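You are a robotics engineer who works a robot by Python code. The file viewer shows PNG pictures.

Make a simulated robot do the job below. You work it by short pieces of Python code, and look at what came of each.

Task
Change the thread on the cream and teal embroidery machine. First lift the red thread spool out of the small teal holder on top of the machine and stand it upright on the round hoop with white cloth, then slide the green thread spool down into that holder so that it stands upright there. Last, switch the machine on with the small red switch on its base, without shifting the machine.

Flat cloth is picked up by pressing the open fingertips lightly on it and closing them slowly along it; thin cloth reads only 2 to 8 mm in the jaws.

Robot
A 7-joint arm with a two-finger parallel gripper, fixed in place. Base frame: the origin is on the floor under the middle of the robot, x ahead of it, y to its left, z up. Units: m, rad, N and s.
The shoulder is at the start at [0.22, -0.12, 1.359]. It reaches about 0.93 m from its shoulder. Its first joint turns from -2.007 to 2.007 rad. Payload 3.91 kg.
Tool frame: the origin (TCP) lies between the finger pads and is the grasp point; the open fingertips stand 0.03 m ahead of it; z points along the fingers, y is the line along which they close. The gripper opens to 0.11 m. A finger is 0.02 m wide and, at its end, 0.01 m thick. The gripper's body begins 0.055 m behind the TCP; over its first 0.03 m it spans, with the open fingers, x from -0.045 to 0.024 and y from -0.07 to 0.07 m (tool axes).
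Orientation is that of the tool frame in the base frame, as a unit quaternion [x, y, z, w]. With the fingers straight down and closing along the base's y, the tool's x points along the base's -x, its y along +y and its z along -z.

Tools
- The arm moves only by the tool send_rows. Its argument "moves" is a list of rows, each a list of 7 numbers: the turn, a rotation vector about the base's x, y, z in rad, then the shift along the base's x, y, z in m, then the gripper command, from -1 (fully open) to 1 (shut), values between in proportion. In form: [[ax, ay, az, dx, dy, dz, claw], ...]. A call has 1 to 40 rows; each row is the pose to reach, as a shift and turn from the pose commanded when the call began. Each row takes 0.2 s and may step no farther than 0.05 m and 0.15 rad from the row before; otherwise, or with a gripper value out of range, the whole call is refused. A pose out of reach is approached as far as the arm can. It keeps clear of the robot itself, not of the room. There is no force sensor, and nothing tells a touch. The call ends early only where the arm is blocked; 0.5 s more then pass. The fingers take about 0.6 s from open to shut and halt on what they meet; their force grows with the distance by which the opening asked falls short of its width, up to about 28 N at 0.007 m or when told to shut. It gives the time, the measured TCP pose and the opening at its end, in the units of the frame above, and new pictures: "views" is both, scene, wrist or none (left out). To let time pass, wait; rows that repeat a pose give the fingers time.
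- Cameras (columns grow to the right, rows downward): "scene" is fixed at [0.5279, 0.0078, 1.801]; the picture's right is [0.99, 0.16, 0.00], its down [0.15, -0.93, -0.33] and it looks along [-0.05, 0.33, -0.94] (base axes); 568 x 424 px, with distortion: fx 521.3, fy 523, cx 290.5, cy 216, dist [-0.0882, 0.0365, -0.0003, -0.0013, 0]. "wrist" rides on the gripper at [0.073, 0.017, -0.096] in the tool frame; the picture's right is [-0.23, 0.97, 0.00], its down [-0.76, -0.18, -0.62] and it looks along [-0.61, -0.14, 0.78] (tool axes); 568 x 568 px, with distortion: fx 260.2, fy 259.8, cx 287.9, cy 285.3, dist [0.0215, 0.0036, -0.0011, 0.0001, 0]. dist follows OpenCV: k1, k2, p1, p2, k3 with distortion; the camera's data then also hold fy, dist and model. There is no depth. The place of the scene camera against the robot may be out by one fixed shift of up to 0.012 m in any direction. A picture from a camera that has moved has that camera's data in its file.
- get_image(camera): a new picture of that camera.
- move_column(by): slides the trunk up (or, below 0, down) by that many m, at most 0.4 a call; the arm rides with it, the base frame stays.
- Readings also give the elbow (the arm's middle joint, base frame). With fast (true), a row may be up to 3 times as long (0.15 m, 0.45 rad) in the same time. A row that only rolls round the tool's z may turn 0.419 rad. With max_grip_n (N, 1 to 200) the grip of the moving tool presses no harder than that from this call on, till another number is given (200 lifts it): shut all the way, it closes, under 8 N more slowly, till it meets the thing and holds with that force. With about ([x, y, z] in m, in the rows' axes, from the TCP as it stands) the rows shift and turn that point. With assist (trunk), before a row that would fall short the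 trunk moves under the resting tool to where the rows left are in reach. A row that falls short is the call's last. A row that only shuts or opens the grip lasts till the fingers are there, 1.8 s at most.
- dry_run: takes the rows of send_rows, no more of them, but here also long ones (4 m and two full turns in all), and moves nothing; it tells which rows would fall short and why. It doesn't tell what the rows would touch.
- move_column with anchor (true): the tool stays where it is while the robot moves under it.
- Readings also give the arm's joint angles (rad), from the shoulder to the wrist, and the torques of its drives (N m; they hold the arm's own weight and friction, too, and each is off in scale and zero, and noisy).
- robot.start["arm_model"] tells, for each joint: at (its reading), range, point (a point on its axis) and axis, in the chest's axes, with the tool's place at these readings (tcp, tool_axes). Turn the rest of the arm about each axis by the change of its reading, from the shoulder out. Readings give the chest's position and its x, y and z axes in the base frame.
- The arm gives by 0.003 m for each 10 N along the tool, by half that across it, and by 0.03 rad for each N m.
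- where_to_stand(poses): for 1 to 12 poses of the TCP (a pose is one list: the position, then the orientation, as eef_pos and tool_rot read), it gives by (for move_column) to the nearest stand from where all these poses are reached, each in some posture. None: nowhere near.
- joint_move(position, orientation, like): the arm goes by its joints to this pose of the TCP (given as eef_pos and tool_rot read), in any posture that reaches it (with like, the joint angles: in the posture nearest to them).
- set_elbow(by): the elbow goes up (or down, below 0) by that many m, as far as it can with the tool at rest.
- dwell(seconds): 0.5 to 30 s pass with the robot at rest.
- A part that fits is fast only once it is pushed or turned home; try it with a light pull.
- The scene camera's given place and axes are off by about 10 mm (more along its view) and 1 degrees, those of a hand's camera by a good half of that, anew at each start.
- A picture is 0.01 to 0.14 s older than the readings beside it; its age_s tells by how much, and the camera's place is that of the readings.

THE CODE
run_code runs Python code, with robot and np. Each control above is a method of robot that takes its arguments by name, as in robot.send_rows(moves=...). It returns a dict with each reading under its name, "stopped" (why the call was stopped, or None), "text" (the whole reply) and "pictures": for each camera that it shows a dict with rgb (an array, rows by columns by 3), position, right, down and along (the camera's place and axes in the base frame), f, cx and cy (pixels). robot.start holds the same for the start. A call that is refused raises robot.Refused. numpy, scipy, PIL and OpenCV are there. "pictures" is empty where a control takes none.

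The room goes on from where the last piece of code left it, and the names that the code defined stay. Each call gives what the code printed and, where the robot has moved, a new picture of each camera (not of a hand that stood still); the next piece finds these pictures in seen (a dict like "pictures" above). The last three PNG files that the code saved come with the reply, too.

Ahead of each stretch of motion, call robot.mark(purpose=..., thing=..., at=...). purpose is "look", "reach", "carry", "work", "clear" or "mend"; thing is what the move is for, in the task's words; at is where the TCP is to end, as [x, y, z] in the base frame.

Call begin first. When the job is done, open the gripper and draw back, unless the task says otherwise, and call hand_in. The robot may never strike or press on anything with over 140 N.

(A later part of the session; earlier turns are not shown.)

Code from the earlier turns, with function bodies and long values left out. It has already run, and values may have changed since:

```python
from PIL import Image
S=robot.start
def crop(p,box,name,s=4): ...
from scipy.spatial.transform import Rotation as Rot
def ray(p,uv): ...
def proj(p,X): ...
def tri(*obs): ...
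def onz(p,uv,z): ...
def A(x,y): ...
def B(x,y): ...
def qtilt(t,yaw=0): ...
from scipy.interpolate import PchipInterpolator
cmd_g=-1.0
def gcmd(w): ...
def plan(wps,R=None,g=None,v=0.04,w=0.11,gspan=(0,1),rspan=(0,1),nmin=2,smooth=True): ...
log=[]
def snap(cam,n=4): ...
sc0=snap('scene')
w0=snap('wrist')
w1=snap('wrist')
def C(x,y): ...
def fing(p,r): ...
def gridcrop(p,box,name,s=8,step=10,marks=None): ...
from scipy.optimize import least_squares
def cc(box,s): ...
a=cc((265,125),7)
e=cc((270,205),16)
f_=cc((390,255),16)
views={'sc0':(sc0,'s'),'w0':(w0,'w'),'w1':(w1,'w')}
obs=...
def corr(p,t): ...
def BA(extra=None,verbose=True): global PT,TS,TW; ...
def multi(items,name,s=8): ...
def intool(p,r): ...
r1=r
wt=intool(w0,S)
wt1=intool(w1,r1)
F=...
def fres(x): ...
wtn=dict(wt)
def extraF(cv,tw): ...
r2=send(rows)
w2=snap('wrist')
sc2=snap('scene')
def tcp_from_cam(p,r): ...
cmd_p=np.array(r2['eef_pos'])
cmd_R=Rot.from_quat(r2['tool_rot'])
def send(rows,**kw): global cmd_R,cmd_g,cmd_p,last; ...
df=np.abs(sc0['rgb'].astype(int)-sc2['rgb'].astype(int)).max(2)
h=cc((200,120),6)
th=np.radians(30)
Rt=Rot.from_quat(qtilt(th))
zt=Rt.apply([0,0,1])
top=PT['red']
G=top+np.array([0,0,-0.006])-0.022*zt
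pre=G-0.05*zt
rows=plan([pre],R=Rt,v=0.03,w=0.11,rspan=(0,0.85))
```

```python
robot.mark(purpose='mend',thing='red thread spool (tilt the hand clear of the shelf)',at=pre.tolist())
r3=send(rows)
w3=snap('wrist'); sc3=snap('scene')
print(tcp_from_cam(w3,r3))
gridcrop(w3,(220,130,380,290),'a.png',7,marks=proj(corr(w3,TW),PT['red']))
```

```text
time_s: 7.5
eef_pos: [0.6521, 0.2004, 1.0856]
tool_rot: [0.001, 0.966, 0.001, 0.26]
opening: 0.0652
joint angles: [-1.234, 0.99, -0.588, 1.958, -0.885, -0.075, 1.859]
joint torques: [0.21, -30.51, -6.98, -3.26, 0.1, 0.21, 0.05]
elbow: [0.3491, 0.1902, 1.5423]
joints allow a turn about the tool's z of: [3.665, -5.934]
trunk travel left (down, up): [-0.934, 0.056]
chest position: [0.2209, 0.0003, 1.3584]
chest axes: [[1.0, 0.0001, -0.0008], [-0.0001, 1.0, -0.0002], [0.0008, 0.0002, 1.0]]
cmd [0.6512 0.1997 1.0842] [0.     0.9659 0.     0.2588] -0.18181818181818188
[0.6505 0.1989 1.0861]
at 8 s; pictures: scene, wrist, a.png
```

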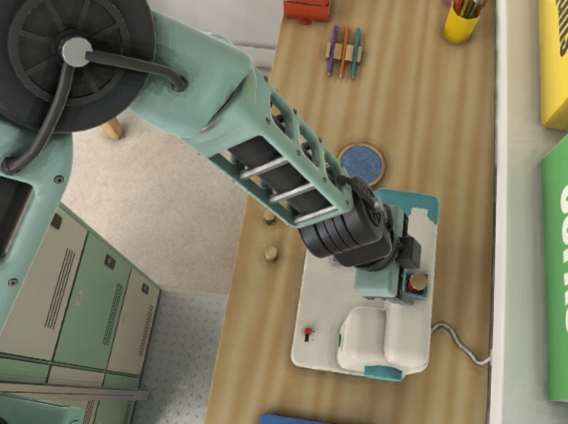

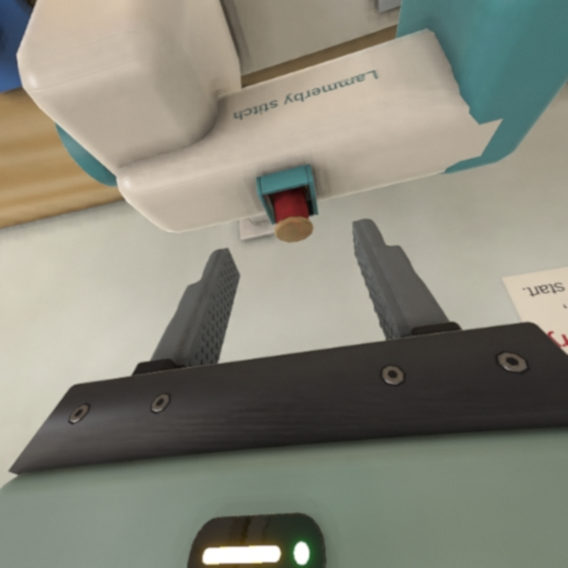

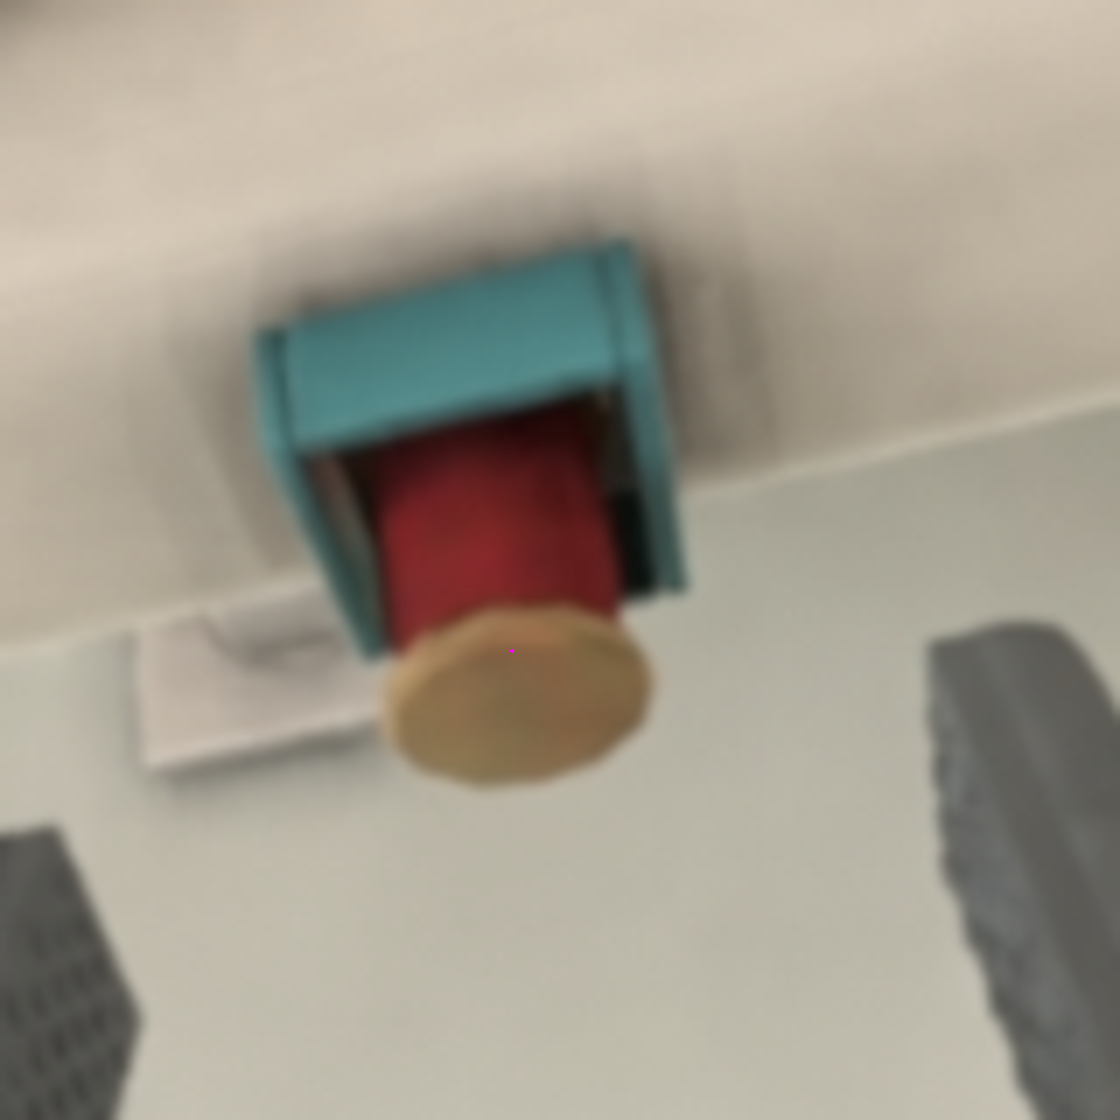

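```python
h3=cc((220,130),7)
views['w3']=(w3,'w'); obs['red']['w3']=h3(521,703)
obs['hFBL']={'w3':h3(254,333),'w2':h(443,556),'w1':e(160,247)}
obs['hFBR']={'w3':h3(633,238),'w2':h(649,512),'w1':e(622,145)}
obs['hBTR']={'w3':h3(690,589),'w2':h(686,729),'w1':e(698,612),'sc0':f_(612,300)}
obs['hBTL']={'w3':h3(367,661),'sc0':f_(590,690)}
BA(extraF)
def circ(c,r,n=24): 
    t=np.arange(n)*2*np.pi/n; return np.array(c)+np.c_[r*np.cos(t),r*np.sin(t),0*t]
gridcrop(w3,(245,155,330,250),'a.png',12,marks=proj(corr(w3,TW),circ(PT['red'],0.0131)))
gridcrop(w2,(265,195,325,260),'b.png',16,marks=proj(corr(w2,TW),circ(PT['red'],0.0131)))
gridcrop(sc3,(340,200,450,320),'c.png',8,marks=proj(corr(sc3,TS),circ(PT['red'],0.0131)))
```

```text
TS [-0.0075  0.0058  0.0143  0.0018  0.0052  0.0036] TW [-0.0014 -0.0012  0.0039 -0.0029 -0.0041  0.0003] sdTW [0.0004 0.0006 0.0007 0.004  0.0023 0.0027]
green [0.4239 0.3609 0.77  ] [0.0024 0.0017 0.0034] {'sc0': [-0.1, 0.1], 'w0': [0.1, 0.0]}
yellow [0.4412 0.2814 0.7697] [0.0023 0.0017 0.0033] {'sc0': [-0.1, 0.1], 'w0': [0.2, 0.1]}
white [0.4595 0.5111 0.7501] [0.0028 0.0025 0.0044] {'sc0': [0.2, -0.5], 'w0': [-0.6, -0.2]}
blue [0.5991 0.5111 0.752 ] [0.0021 0.0022 0.0033] {'sc0': [-0.3, -0.4], 'w0': [-0.3, -0.1], 'w1': [0.0, 0.3]}
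c1 [0.5659 0.3871 0.7912] [0.0019 0.0017 0.0031] {'sc0': [1.8, 0.1], 'w0': [-0.3, -0.1], 'w1': [0.1, -0.3]}
c2 [0.5653 0.2746 0.7882] [0.0017 0.0015 0.0032] {'sc0': [0.1, 0.2], 'w0': [-0.3, 0.0], 'w1': [0.3, -0.1]}
c3 [0.6781 0.2756 0.788 ] [0.0016 0.0014 0.0044] {'w0': [0.7, 0.1], 'w1': [-0.2, 0.0], 'w2': [-0.1, -0.1]}
sw [0.5363 0.1355 0.7893] [0.0017 0.0014 0.0031] {'sc0': [0.0, -0.1], 'w0': [-0.1, -0.0], 'w1': [0.0, 0.0]}
slot [0.5368 0.1162 0.7808] [0.0018 0.0014 0.0032] {'sc0': [-0.1, 0.1], 'w0': [0.1, 0.1], 'w1': [0.0, 0.0]}
btn [0.5938 0.1206 0.8382] [0.0015 0.0013 0.0032] {'sc0': [0.1, 0.2], 'w0': [-0.1, 0.2], 'w1': [0.2, -0.2]}
red [0.6832 0.2003 1.0363] [0.0012 0.0004 0.001 ] {'sc0': [-0.1, -0.5], 'w1': [0.2, 0.1], 'w2': [-0.6, 0.2], 'w3': [0.0, -0.2]}
tabA [0.6697 0.325  1.0064] [0.0026 0.0021 0.0057] {'sc0': [-0.0, 0.0], 'w1': [0.0, 0.0]}
tabB [0.6956 0.3258 1.0053] [0.0026 0.002  0.0051] {'sc0': [-0.2, 0.7], 'w1': [0.4, 0.1]}
hFBL [0.6673 0.1826 1.0023] [0.0013 0.0005 0.0014] {'w3': [0.0, -0.0], 'w2': [-0.5, 0.1], 'w1': [0.6, -0.0]}
hFBR [0.6674 0.2177 1.0023] [0.0013 0.0004 0.0014] {'w3': [0.1, -0.0], 'w2': [-0.2, -0.1], 'w1': [-0.0, 0.3]}
hBTR [0.7007 0.2175 1.0158] [0.0013 0.0005 0.0011] {'w3': [0.1, -0.0], 'w2': [-0.0, -0.1], 'w1': [0.4, 0.4], 'sc0': [-0.6, 0.5]}
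hBTL [0.7031 0.1824 1.0139] [0.0018 0.0007 0.0013] {'w3': [-0.3, -0.1], 'sc0': [0.3, -0.7]}
at 8 s; pictures: a.png, b.png, c.png
```

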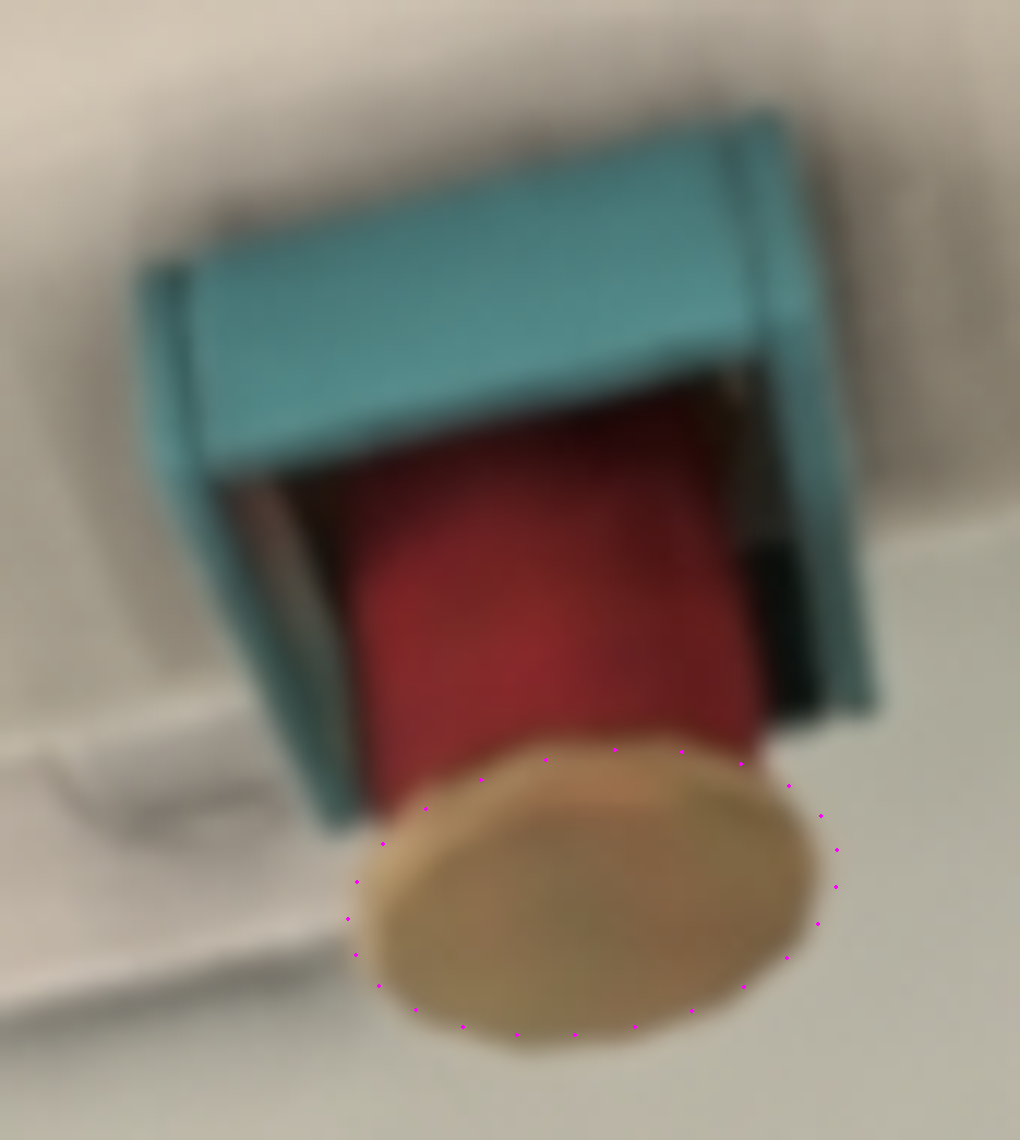

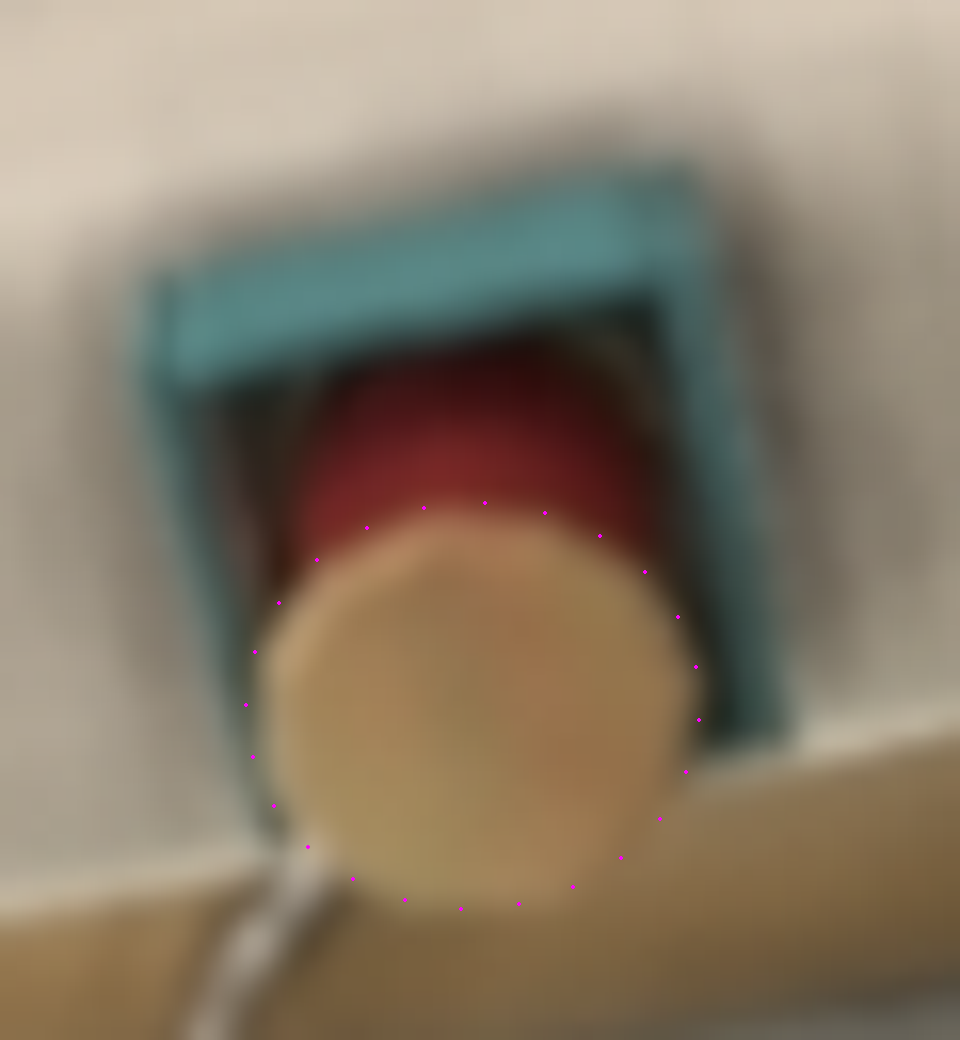

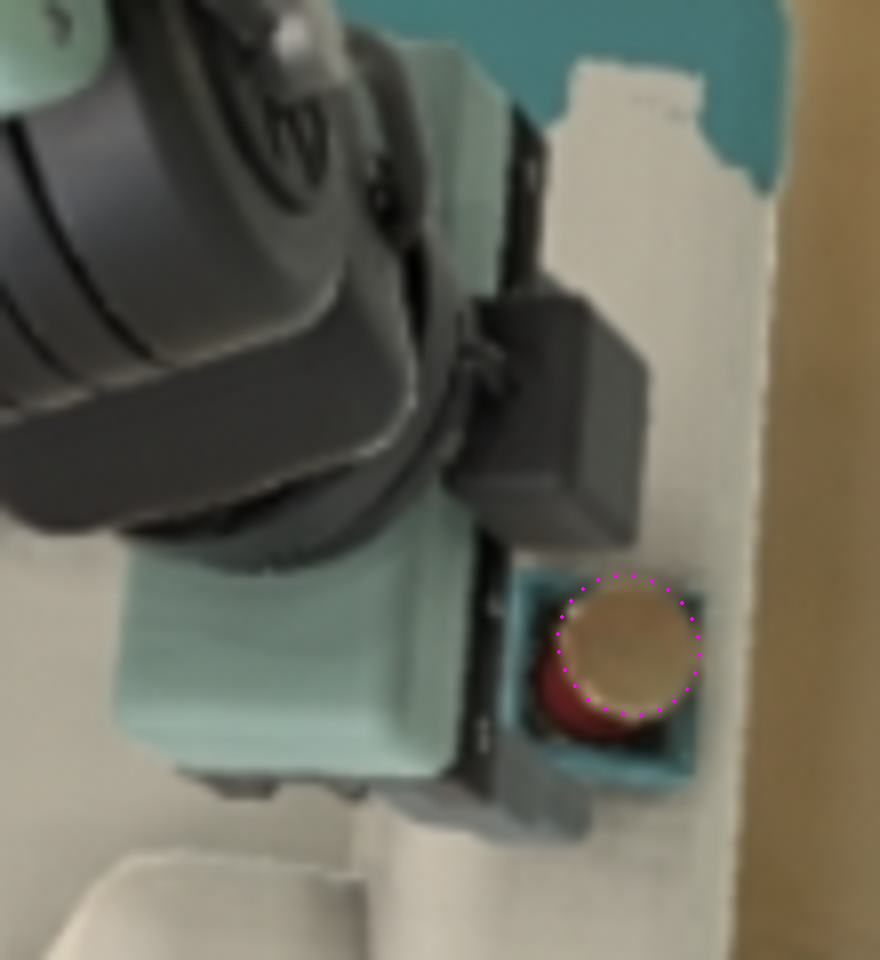

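```python
G=np.array([0.674,0.2007,1.0485])
robot.mark(purpose='reach',thing='red thread spool',at=G.tolist())
rows=plan([G],g=gcmd(0.045),v=0.014)
r4=send(rows)
w4=snap('wrist'); print(tcp_from_cam(w4,r4))
gridcrop(w4,(210,170,390,350),'a.png',6,marks=proj(corr(w4,TW),circ(PT['red'],0.0125)))
```

```text
time_s: 9.4
eef_pos: [0.675, 0.1998, 1.0502]
tool_rot: [0.001, 0.966, 0.0, 0.258]
opening: 0.049
joint angles: [-1.171, 1.087, -0.562, 1.862, -0.867, -0.091, 1.845]
joint torques: [1.08, -32.85, -6.56, -3.37, 0.08, 0.29, 0.04]
elbow: [0.3762, 0.1985, 1.5099]
joints allow a turn about the tool's z of: [3.665, -5.76]
trunk travel left (down, up): [-0.934, 0.056]
chest position: [0.221, 0.0003, 1.3584]
chest axes: [[1.0, 0.0, -0.0009], [0.0, 1.0, -0.0002], [0.0009, 0.0002, 1.0]]
cmd [0.674  0.2007 1.0485] [0.     0.9659 0.     0.2588] 0.18181818181818188
[0.6739 0.1984 1.0499]
at 9 s; pictures: scene, wrist, a.png
```

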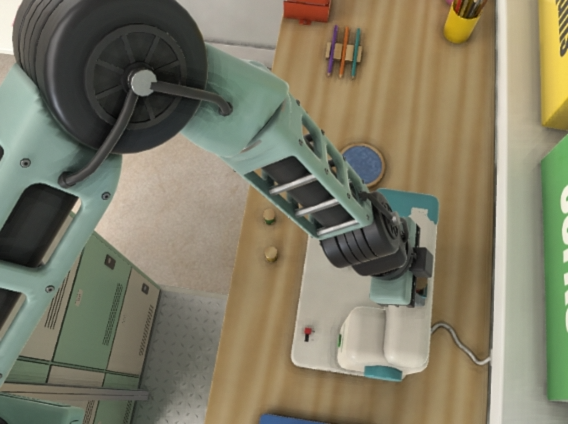

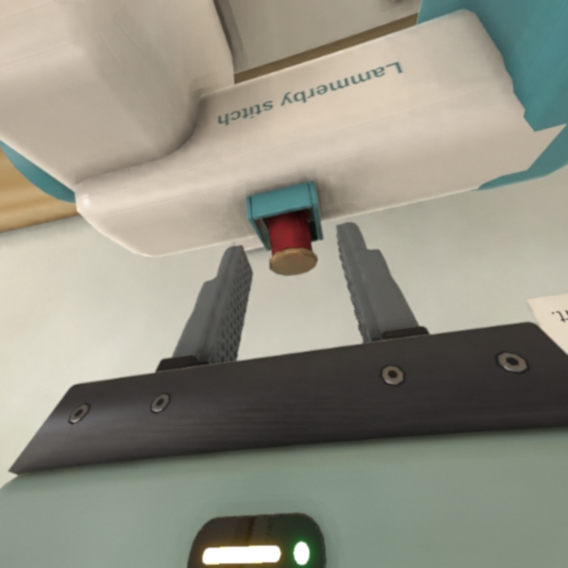

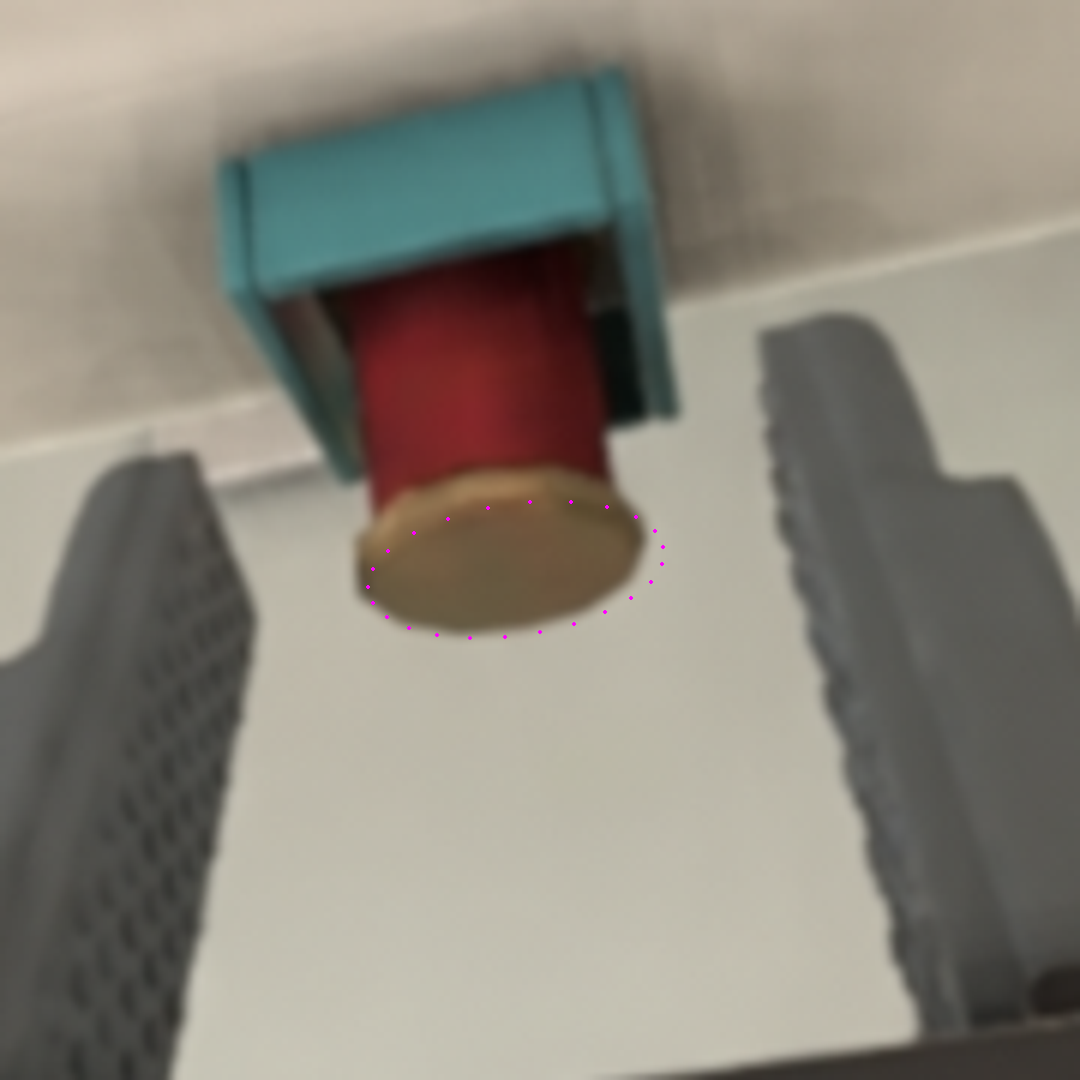

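```python
r5=send([[0,0,0,0,0,0,1.0]],max_grip_n=18)
w5=snap('wrist'); print(tcp_from_cam(w5,r5))
gridcrop(w5,(210,170,390,350),'a.png',6,marks=proj(corr(w5,TW),circ(PT['red'],0.0125)))
```

```text
time_s: 10.8
eef_pos: [0.6751, 0.1998, 1.0502]
tool_rot: [0.001, 0.966, 0.001, 0.258]
opening: 0.025
joint angles: [-1.176, 1.091, -0.569, 1.864, -0.862, -0.094, 1.843]
joint torques: [0.83, -32.9, -6.69, -2.81, 0.07, 0.25, 0.03]
elbow: [0.3757, 0.2005, 1.5101]
joints allow a turn about the tool's z of: [3.665, -5.76]
trunk travel left (down, up): [-0.934, 0.056]
chest position: [0.221, 0.0003, 1.3584]
chest axes: [[1.0, 0.0, -0.0009], [0.0, 1.0, -0.0002], [0.0009, 0.0002, 1.0]]
cmd [0.674  0.2007 1.0485] [0.     0.9659 0.     0.2588] 1.0
[0.6745 0.2007 1.0501]
at 11 s; pictures: scene, wrist, a.png
```

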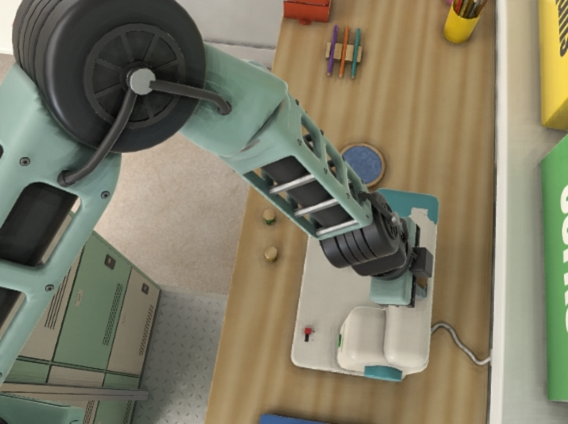

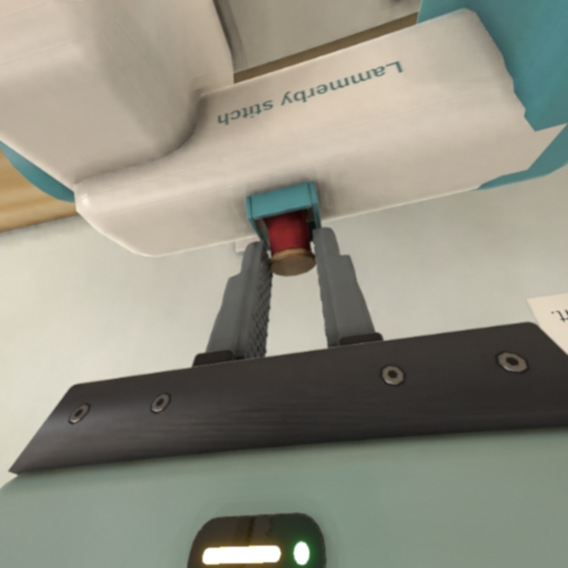

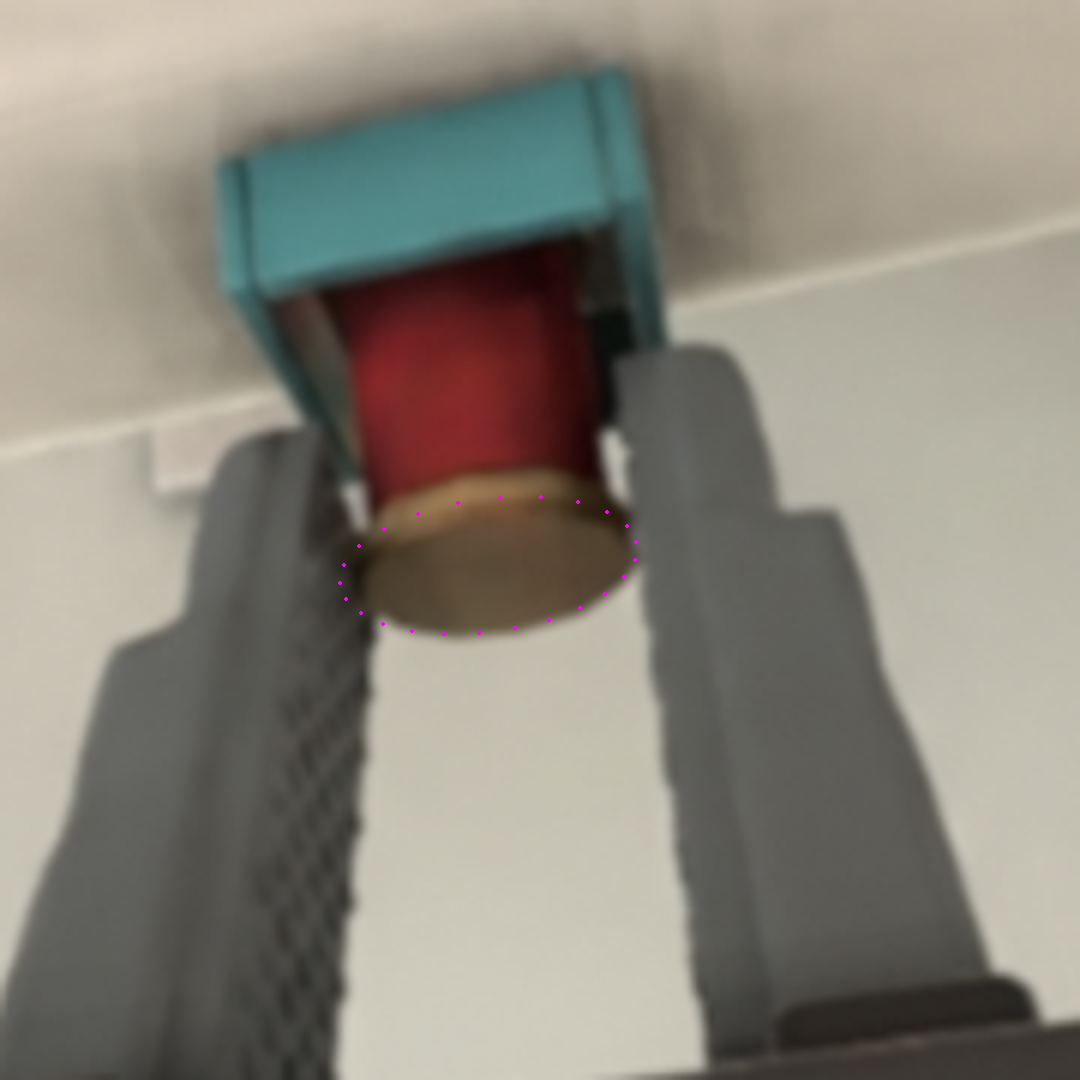

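```python
G_red=cmd_p.copy()
off=np.array([0.009,0,0])
Hc=np.array([0.4595,0.511,0.751])
for yd in (0,20,35,50,65):
    yw=np.radians(yd); R=Rot.from_quat(qtilt(th,yw)); T=Hc-Rot.from_euler('z',yw).apply(off)+[0,0,0.045]
    rows=plan([G_red+[0,0,0.028],[0.655,0.215,1.097],[0.54,0.34,1.06],T+[0,-0.02,0.11],T],R=R,v=0.045,rspan=(0.12,0.9))
    print(yd,len(rows),robot.dry_run(moves=rows)['text'])
    Tg=np.array([0.424,0.361,0.783])-Rot.from_euler('z',yw).apply(off)
    print('   ',robot.where_to_stand(poses=[T.tolist()+R.as_quat().tolist()])['text'],robot.where_to_stand(poses=[Tg.tolist()+R.as_quat().tolist()])['text'])
```

```text
0 16 would fall short: row 15, 16 (row 15: the arm is stretched; short by 0.027 m and 0.0 rad; the last pose is in reach with the trunk moved by -0.05 m; with assist the robot looks for a place from which the rows are in reach)
    by: -0.3 by: -0.1
20 16 every row is in reach
    by: -0.3 by: -0.1
35 16 every row is in reach
    by: -0.3 by: -0.1
50 16 every row is in reach
    by: -0.3 by: 0.0
65 16 every row is in reach
    by: -0.3 by: 0.0
at 11 s; pictures: scene, wrist
```

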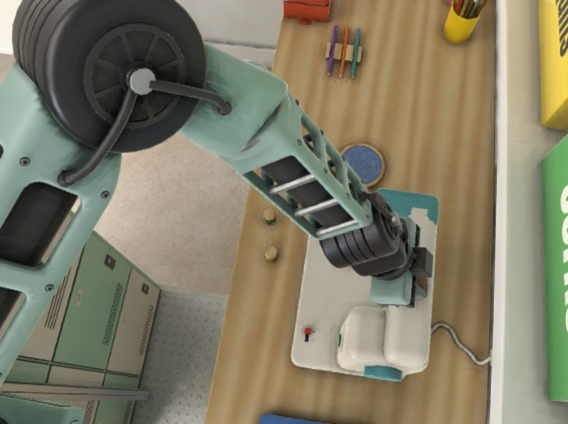

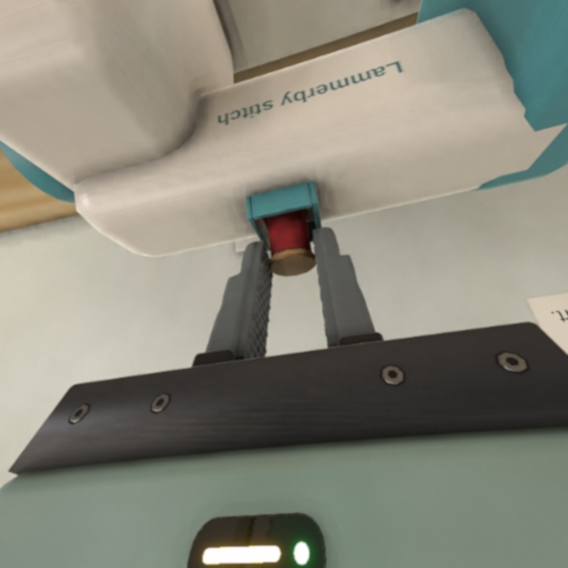

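```python
def plan2(wps,R=None,g=None,v=0.045,first=(0.012,0.028),lastst=(0.025,0.010),gspan=(0,1),rspan=(0,1)):
    P=np.vstack([cmd_p]+[np.array(x,float) for x in wps])
    d=np.r_[0,np.cumsum(np.linalg.norm(np.diff(P,axis=0),axis=1))]
    f=PchipInterpolator(d,P); ss=np.linspace(0,d[-1],1000); L=np.r_[0,np.cumsum(np.linalg.norm(np.diff(f(ss),axis=0),axis=1))]
    mid=L[-1]-sum(first)-sum(lastst); assert mid>0
    n=int(np.ceil(mid/v)); st=np.r_[first,[mid/n]*n,lastst]; u=np.cumsum(st)/st.sum()
    X=f(np.interp(u*L[-1],L,ss))
    rv=np.zeros(3) if R is None else (R*cmd_R.inv()).as_rotvec(); g1=cmd_g if g is None else g
    ur=np.clip((u-rspan[0])/(rspan[1]-rspan[0]),0,1); ug=np.clip((u-gspan[0])/(gspan[1]-gspan[0]),0,1)
    return [list(map(float,np.r_[rv*ur[i],X[i]-cmd_p,cmd_g+(g1-cmd_g)*ug[i]])) for i in range(len(u))]
yw=np.radians(50); Ry=Rot.from_quat(qtilt(th,yw)); Th=Hc-Rot.from_euler('z',yw).apply(off)+[0,0,0.048]
rows=plan2([G_red+[0,0,0.03],[0.655,0.215,1.097],[0.54,0.34,1.06],Th+[0,-0.02,0.12],Th+[0,0,0.025]],R=Ry,first=(0.005,0.010,0.016,0.028),rspan=(0.12,0.92))
print(np.array(rows)+np.r_[0,0,0,cmd_p,0]); print(robot.dry_run(moves=rows)['text'])
robot.mark(purpose='carry',thing='red thread spool',at=Th.tolist())
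r6=send(rows)
w6=snap('wrist'); sc6=snap('scene'); print(tcp_from_cam(w6,r6))
gridcrop(w6,(170,90,420,340),'a.png',4); gridcrop(sc6,(230,100,370,240),'b.png',7)
```

```text
[[ 0.      0.      0.      0.674   0.2007  1.0535  1.    ]
 [ 0.      0.      0.      0.674   0.2007  1.0635  1.    ]
 [ 0.      0.      0.      0.6739  0.2007  1.0795  1.    ]
 [ 0.      0.      0.      0.6573  0.2131  1.0966  1.    ]
 [-0.      0.      0.0666  0.6261  0.2415  1.0939  1.    ]
 [-0.      0.      0.1491  0.5971  0.2714  1.0862  1.    ]
 [-0.      0.      0.2316  0.5699  0.3021  1.0757  1.    ]
 [-0.      0.      0.3141  0.5447  0.3336  1.0629  1.    ]
 [-0.      0.      0.3966  0.5219  0.3653  1.0465  1.    ]
 [-0.      0.      0.4792  0.501   0.3956  1.0257  1.    ]
 [-0.      0.      0.5617  0.4821  0.4245  1.0012  1.    ]
 [-0.      0.      0.6442  0.4663  0.4515  0.9727  1.    ]
 [-0.      0.      0.7267  0.4556  0.4748  0.9391  1.    ]
 [-0.      0.      0.8092  0.4537  0.4904  0.9     1.    ]
 [-0.      0.      0.8727  0.4537  0.5     0.8587  1.    ]
 [-0.      0.      0.8727  0.4537  0.5033  0.834   1.    ]
 [-0.      0.      0.8727  0.4537  0.5041  0.824   1.    ]]
every row is in reach
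time_s: 15.0
eef_pos: [0.4524, 0.5023, 0.8244]
tool_rot: [-0.406, 0.875, 0.111, 0.237]
opening: 0.025
joint angles: [-1.393, 1.689, -0.229, 0.977, -1.208, 0.066, 1.796]
joint torques: [0.44, -39.36, -3.05, -4.41, 0.04, 0.3, -0.01]
elbow: [0.2948, 0.2486, 1.2759]
joints allow a turn about the tool's z of: [3.491, -4.887]
trunk travel left (down, up): [-0.934, 0.056]
chest position: [0.2211, -0.0002, 1.3616]
chest axes: [[1.0, 0.0, -0.0006], [0.0, 1.0, -0.0004], [0.0006, 0.0004, 1.0]]
cmd [0.4537 0.5041 0.824 ] [-0.4082  0.8754  0.1094  0.2346] 1.0
[0.4535 0.5038 0.8246]
at 15 s; pictures: scene, wrist, a.png, b.png
```

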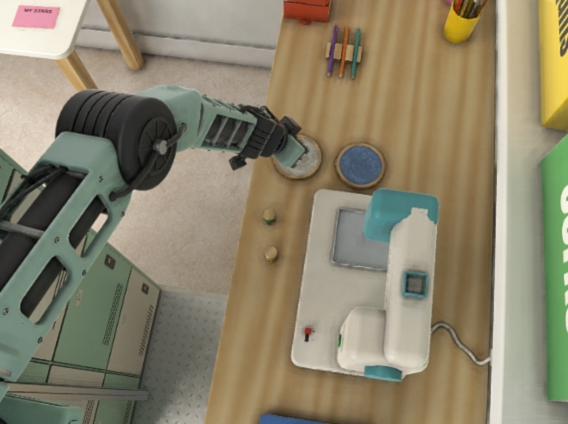

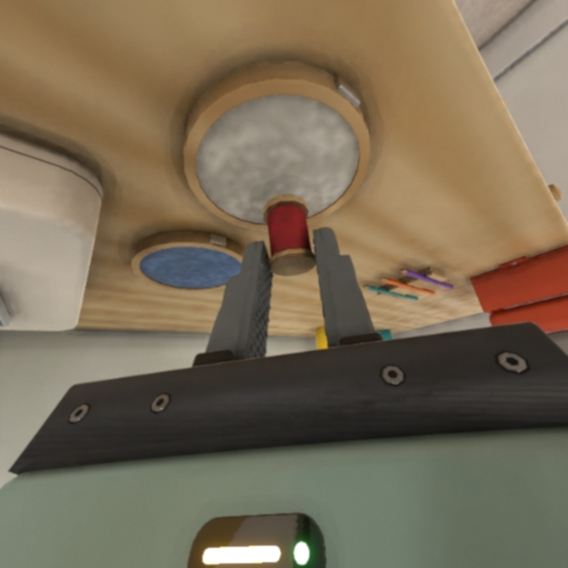

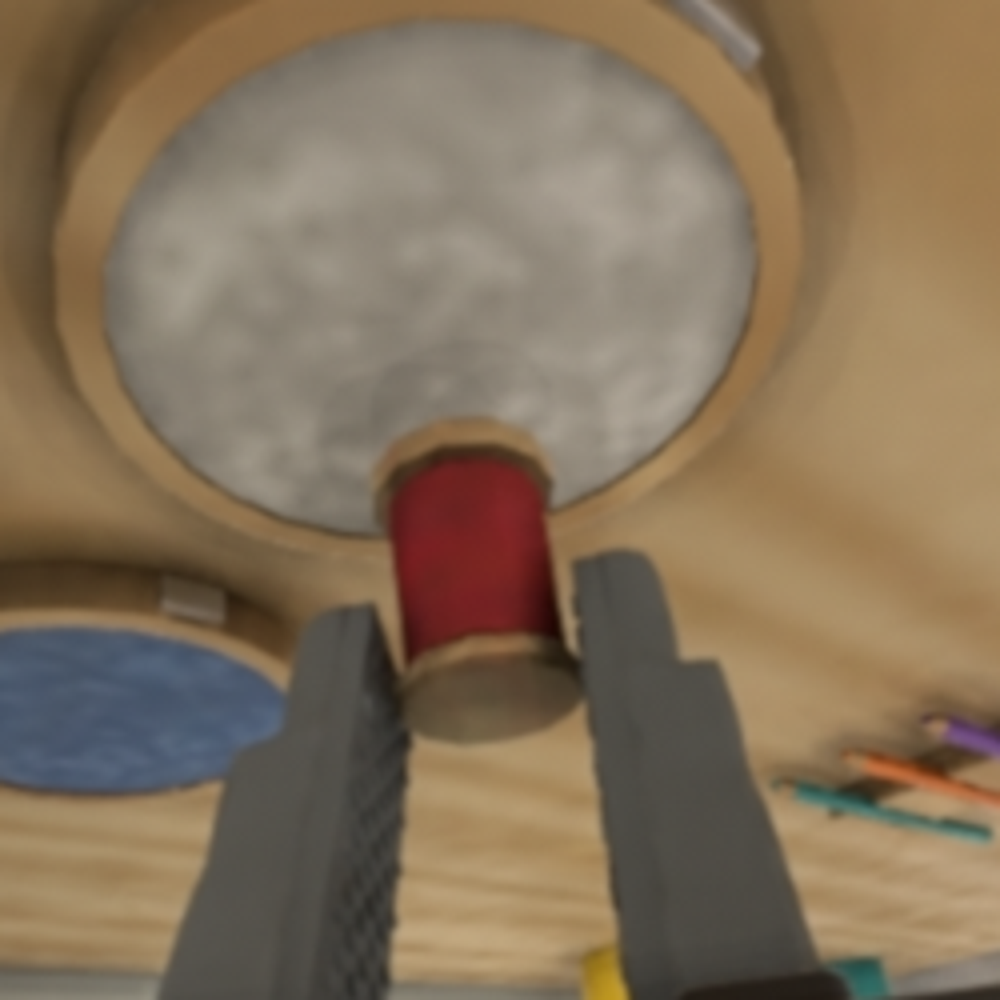

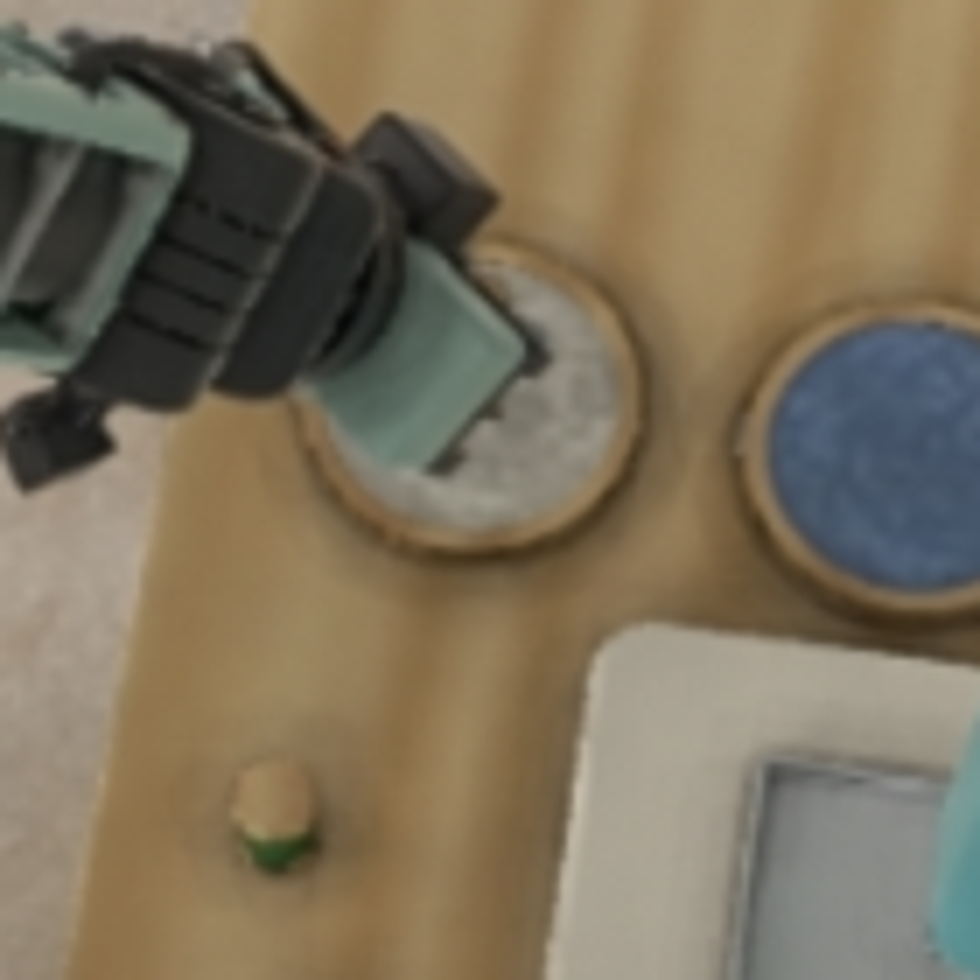

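```python
h6=cc((170,90),4)
def fitcirc(items,x0,rfix=None):
    def res(x):
        r=[]
        for p,uvs in items:
            for uv in uvs:
                X=onz(p,uv,x[2]); dep=np.dot(X-p['position'],p['along'])
                r.append((np.hypot(*(X[:2]-x[:2]))-x[3])*p['f']/dep)
        if rfix: r.append((x[3]-rfix)/0.0001)
        return r
    s=least_squares(res,x0,x_scale=0.01); return s.x,np.round(s.fun,1)
cl6=[h6(*q) for q in [(105,295),(460,20),(755,245),(350,533),(200,475),(200,115),(650,62),(700,405),(600,490)]]
cl0=[a(*q) for q in [(78,222),(373,222),(228,88),(226,357)]]
print(fitcirc([(corr(w6,TW),cl6),(corr(sc0,TS),cl0)],[0.46,0.51,0.75,0.045]))
print('r from scene',[fitcirc([(corr(w6,TW),cl6)],[0.46,0.51,0.75,0.045],rf)[0] for rf in (0.045,0.046,0.047)])
# spool in a level frame riding with the tool
def levelcam(R):  # camera with TCP at origin, tool orientation R
    q=corr(wtn,TW); o=dict(q)
    for k in('position','right','down','along'): o[k]=R.apply(q[k])
    return o
L=levelcam(Rt)
topuv=[h6(*q) for q in [(403,700),(420,725),(470,743),(530,733),(570,708),(583,680),(540,657),(480,657),(430,675)]]
x,fr=fitcirc([(L,topuv)],[0.009,0,-0.013,0.0125],0.0123); print('top',x,fr)
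botuv=[h6(*q) for q in [(375,480),(395,442),(430,424),(470,418),(510,426),(540,446),(552,470)]]
xb,fr=fitcirc([(L,botuv)],[0.009,0,-0.047,0.0125],0.0123); print('bot',xb,fr)
for hgt in (0.034,0.036): print(hgt,proj(L,[0.009-0.0123,0,-0.0135-hgt]),h6(470,418))
L2=dict(L);L2['rgb']=w6['rgb']
gridcrop(w6,(250,185,335,285),'a.png',10,marks=np.vstack([proj(L,circ([0.009,0,-0.0135],0.0123)),proj(L,circ([0.009,0,-0.0485],0.0123))]))
gridcrop(sc6,(390,255,445,310),'b.png',16)
```

```text
(array([0.4595, 0.5106, 0.753 , 0.0456]), array([ 0.5, -0.8, -0.4, -0.3,  0.4, -0.9,  1.6, -0.5,  0.3,  0.5,  0.1,
       -0.3,  1.2]))
r from scene [array([0.4583, 0.5096, 0.7546, 0.045 ]), array([0.4602, 0.5113, 0.752 , 0.046 ]), array([0.4621, 0.5131, 0.7495, 0.047 ])]
top [ 0.0158 -0.0004 -0.0175  0.0123] [ 0.1 -1.7  1.6  0.7 -1.3 -0.1  0.1  0.7 -0.   0. ]
bot [ 0.0095 -0.     -0.0488  0.0123] [-0.5  0.4  0.3  0.1 -0.6 -0.4  0.6  0. ]
0.034 [[279.955 196.331]] (287.0, 194.0)
0.036 [[279.5645 193.2069]] (287.0, 194.0)
at 15 s; pictures: a.png, b.png
```

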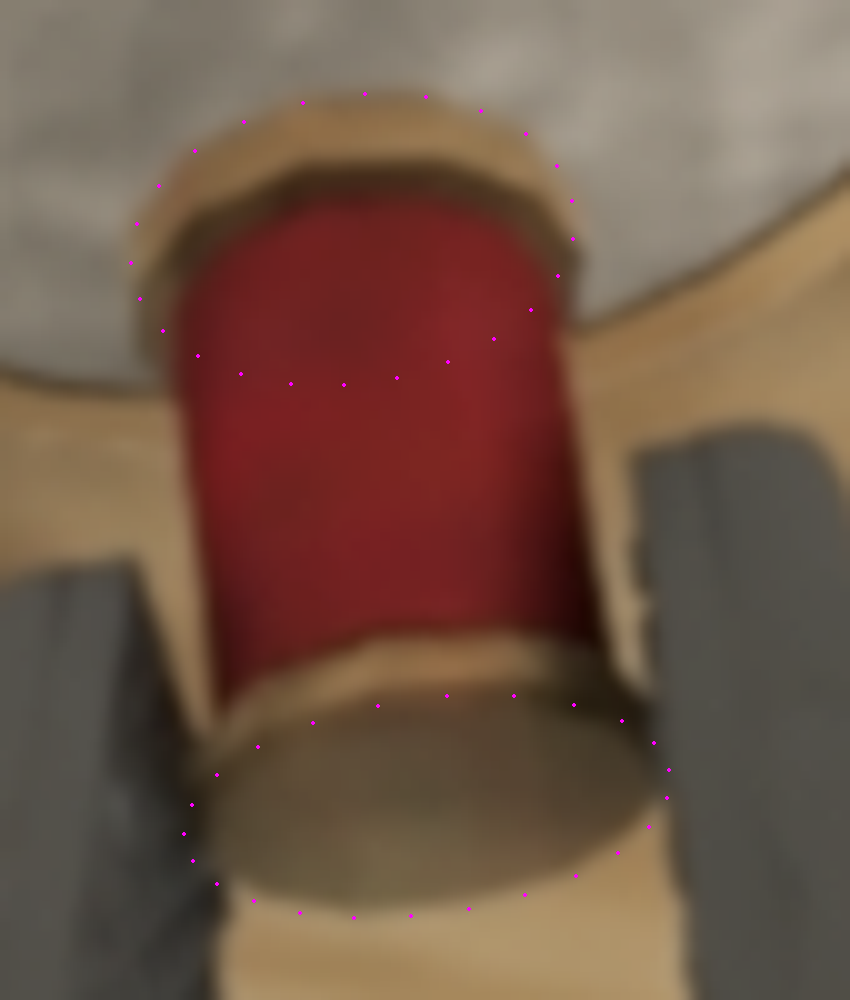

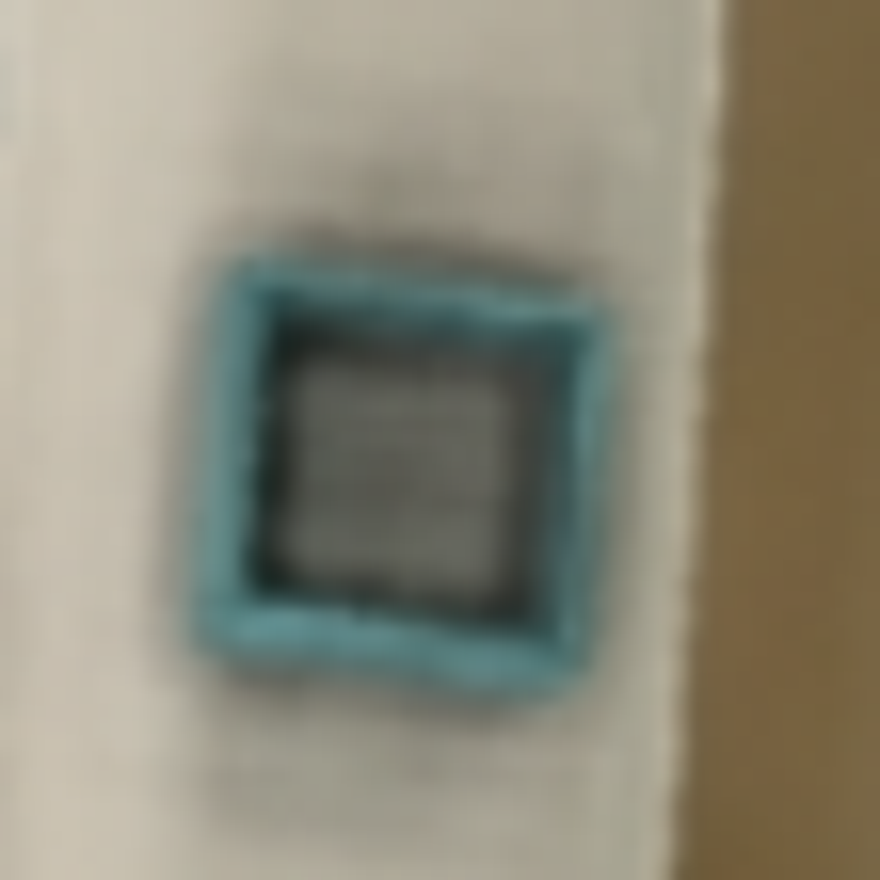

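```python
Tp=np.array([0.4537,0.5041,0.7998])
dz=Tp[2]-cmd_p[2]
rows=[[0,0,0,0,0,dz*u,1.0] for u in (0.3,0.62,0.86,1.0)]
r7=send(rows)
w7=snap('wrist'); print(tcp_from_cam(w7,r7))
gridcrop(w7,(170,90,420,340),'a.png',4)
multi([(w6,(250,185,335,285)),(w7,(250,185,335,285))],'b.png',7)
```

```text
time_s: 16.1
eef_pos: [0.4524, 0.5042, 0.8007]
tool_rot: [-0.406, 0.875, 0.111, 0.237]
opening: 0.025
joint angles: [-1.333, 1.761, -0.126, 0.864, -1.208, 0.136, 1.693]
joint torques: [0.59, -38.73, -1.82, -5.13, 0.03, 0.07, 0.02]
elbow: [0.3111, 0.2372, 1.2558]
joints allow a turn about the tool's z of: [3.316, -4.712]
trunk travel left (down, up): [-0.934, 0.056]
chest position: [0.2211, -0.0002, 1.3616]
chest axes: [[1.0, 0.0, -0.0007], [0.0, 1.0, -0.0004], [0.0007, 0.0004, 1.0]]
cmd [0.4537 0.5041 0.7998] [-0.4082  0.8754  0.1094  0.2346] 1.0
[0.4538 0.5056 0.8009]
at 16 s; pictures: scene, wrist, a.png, b.png
```

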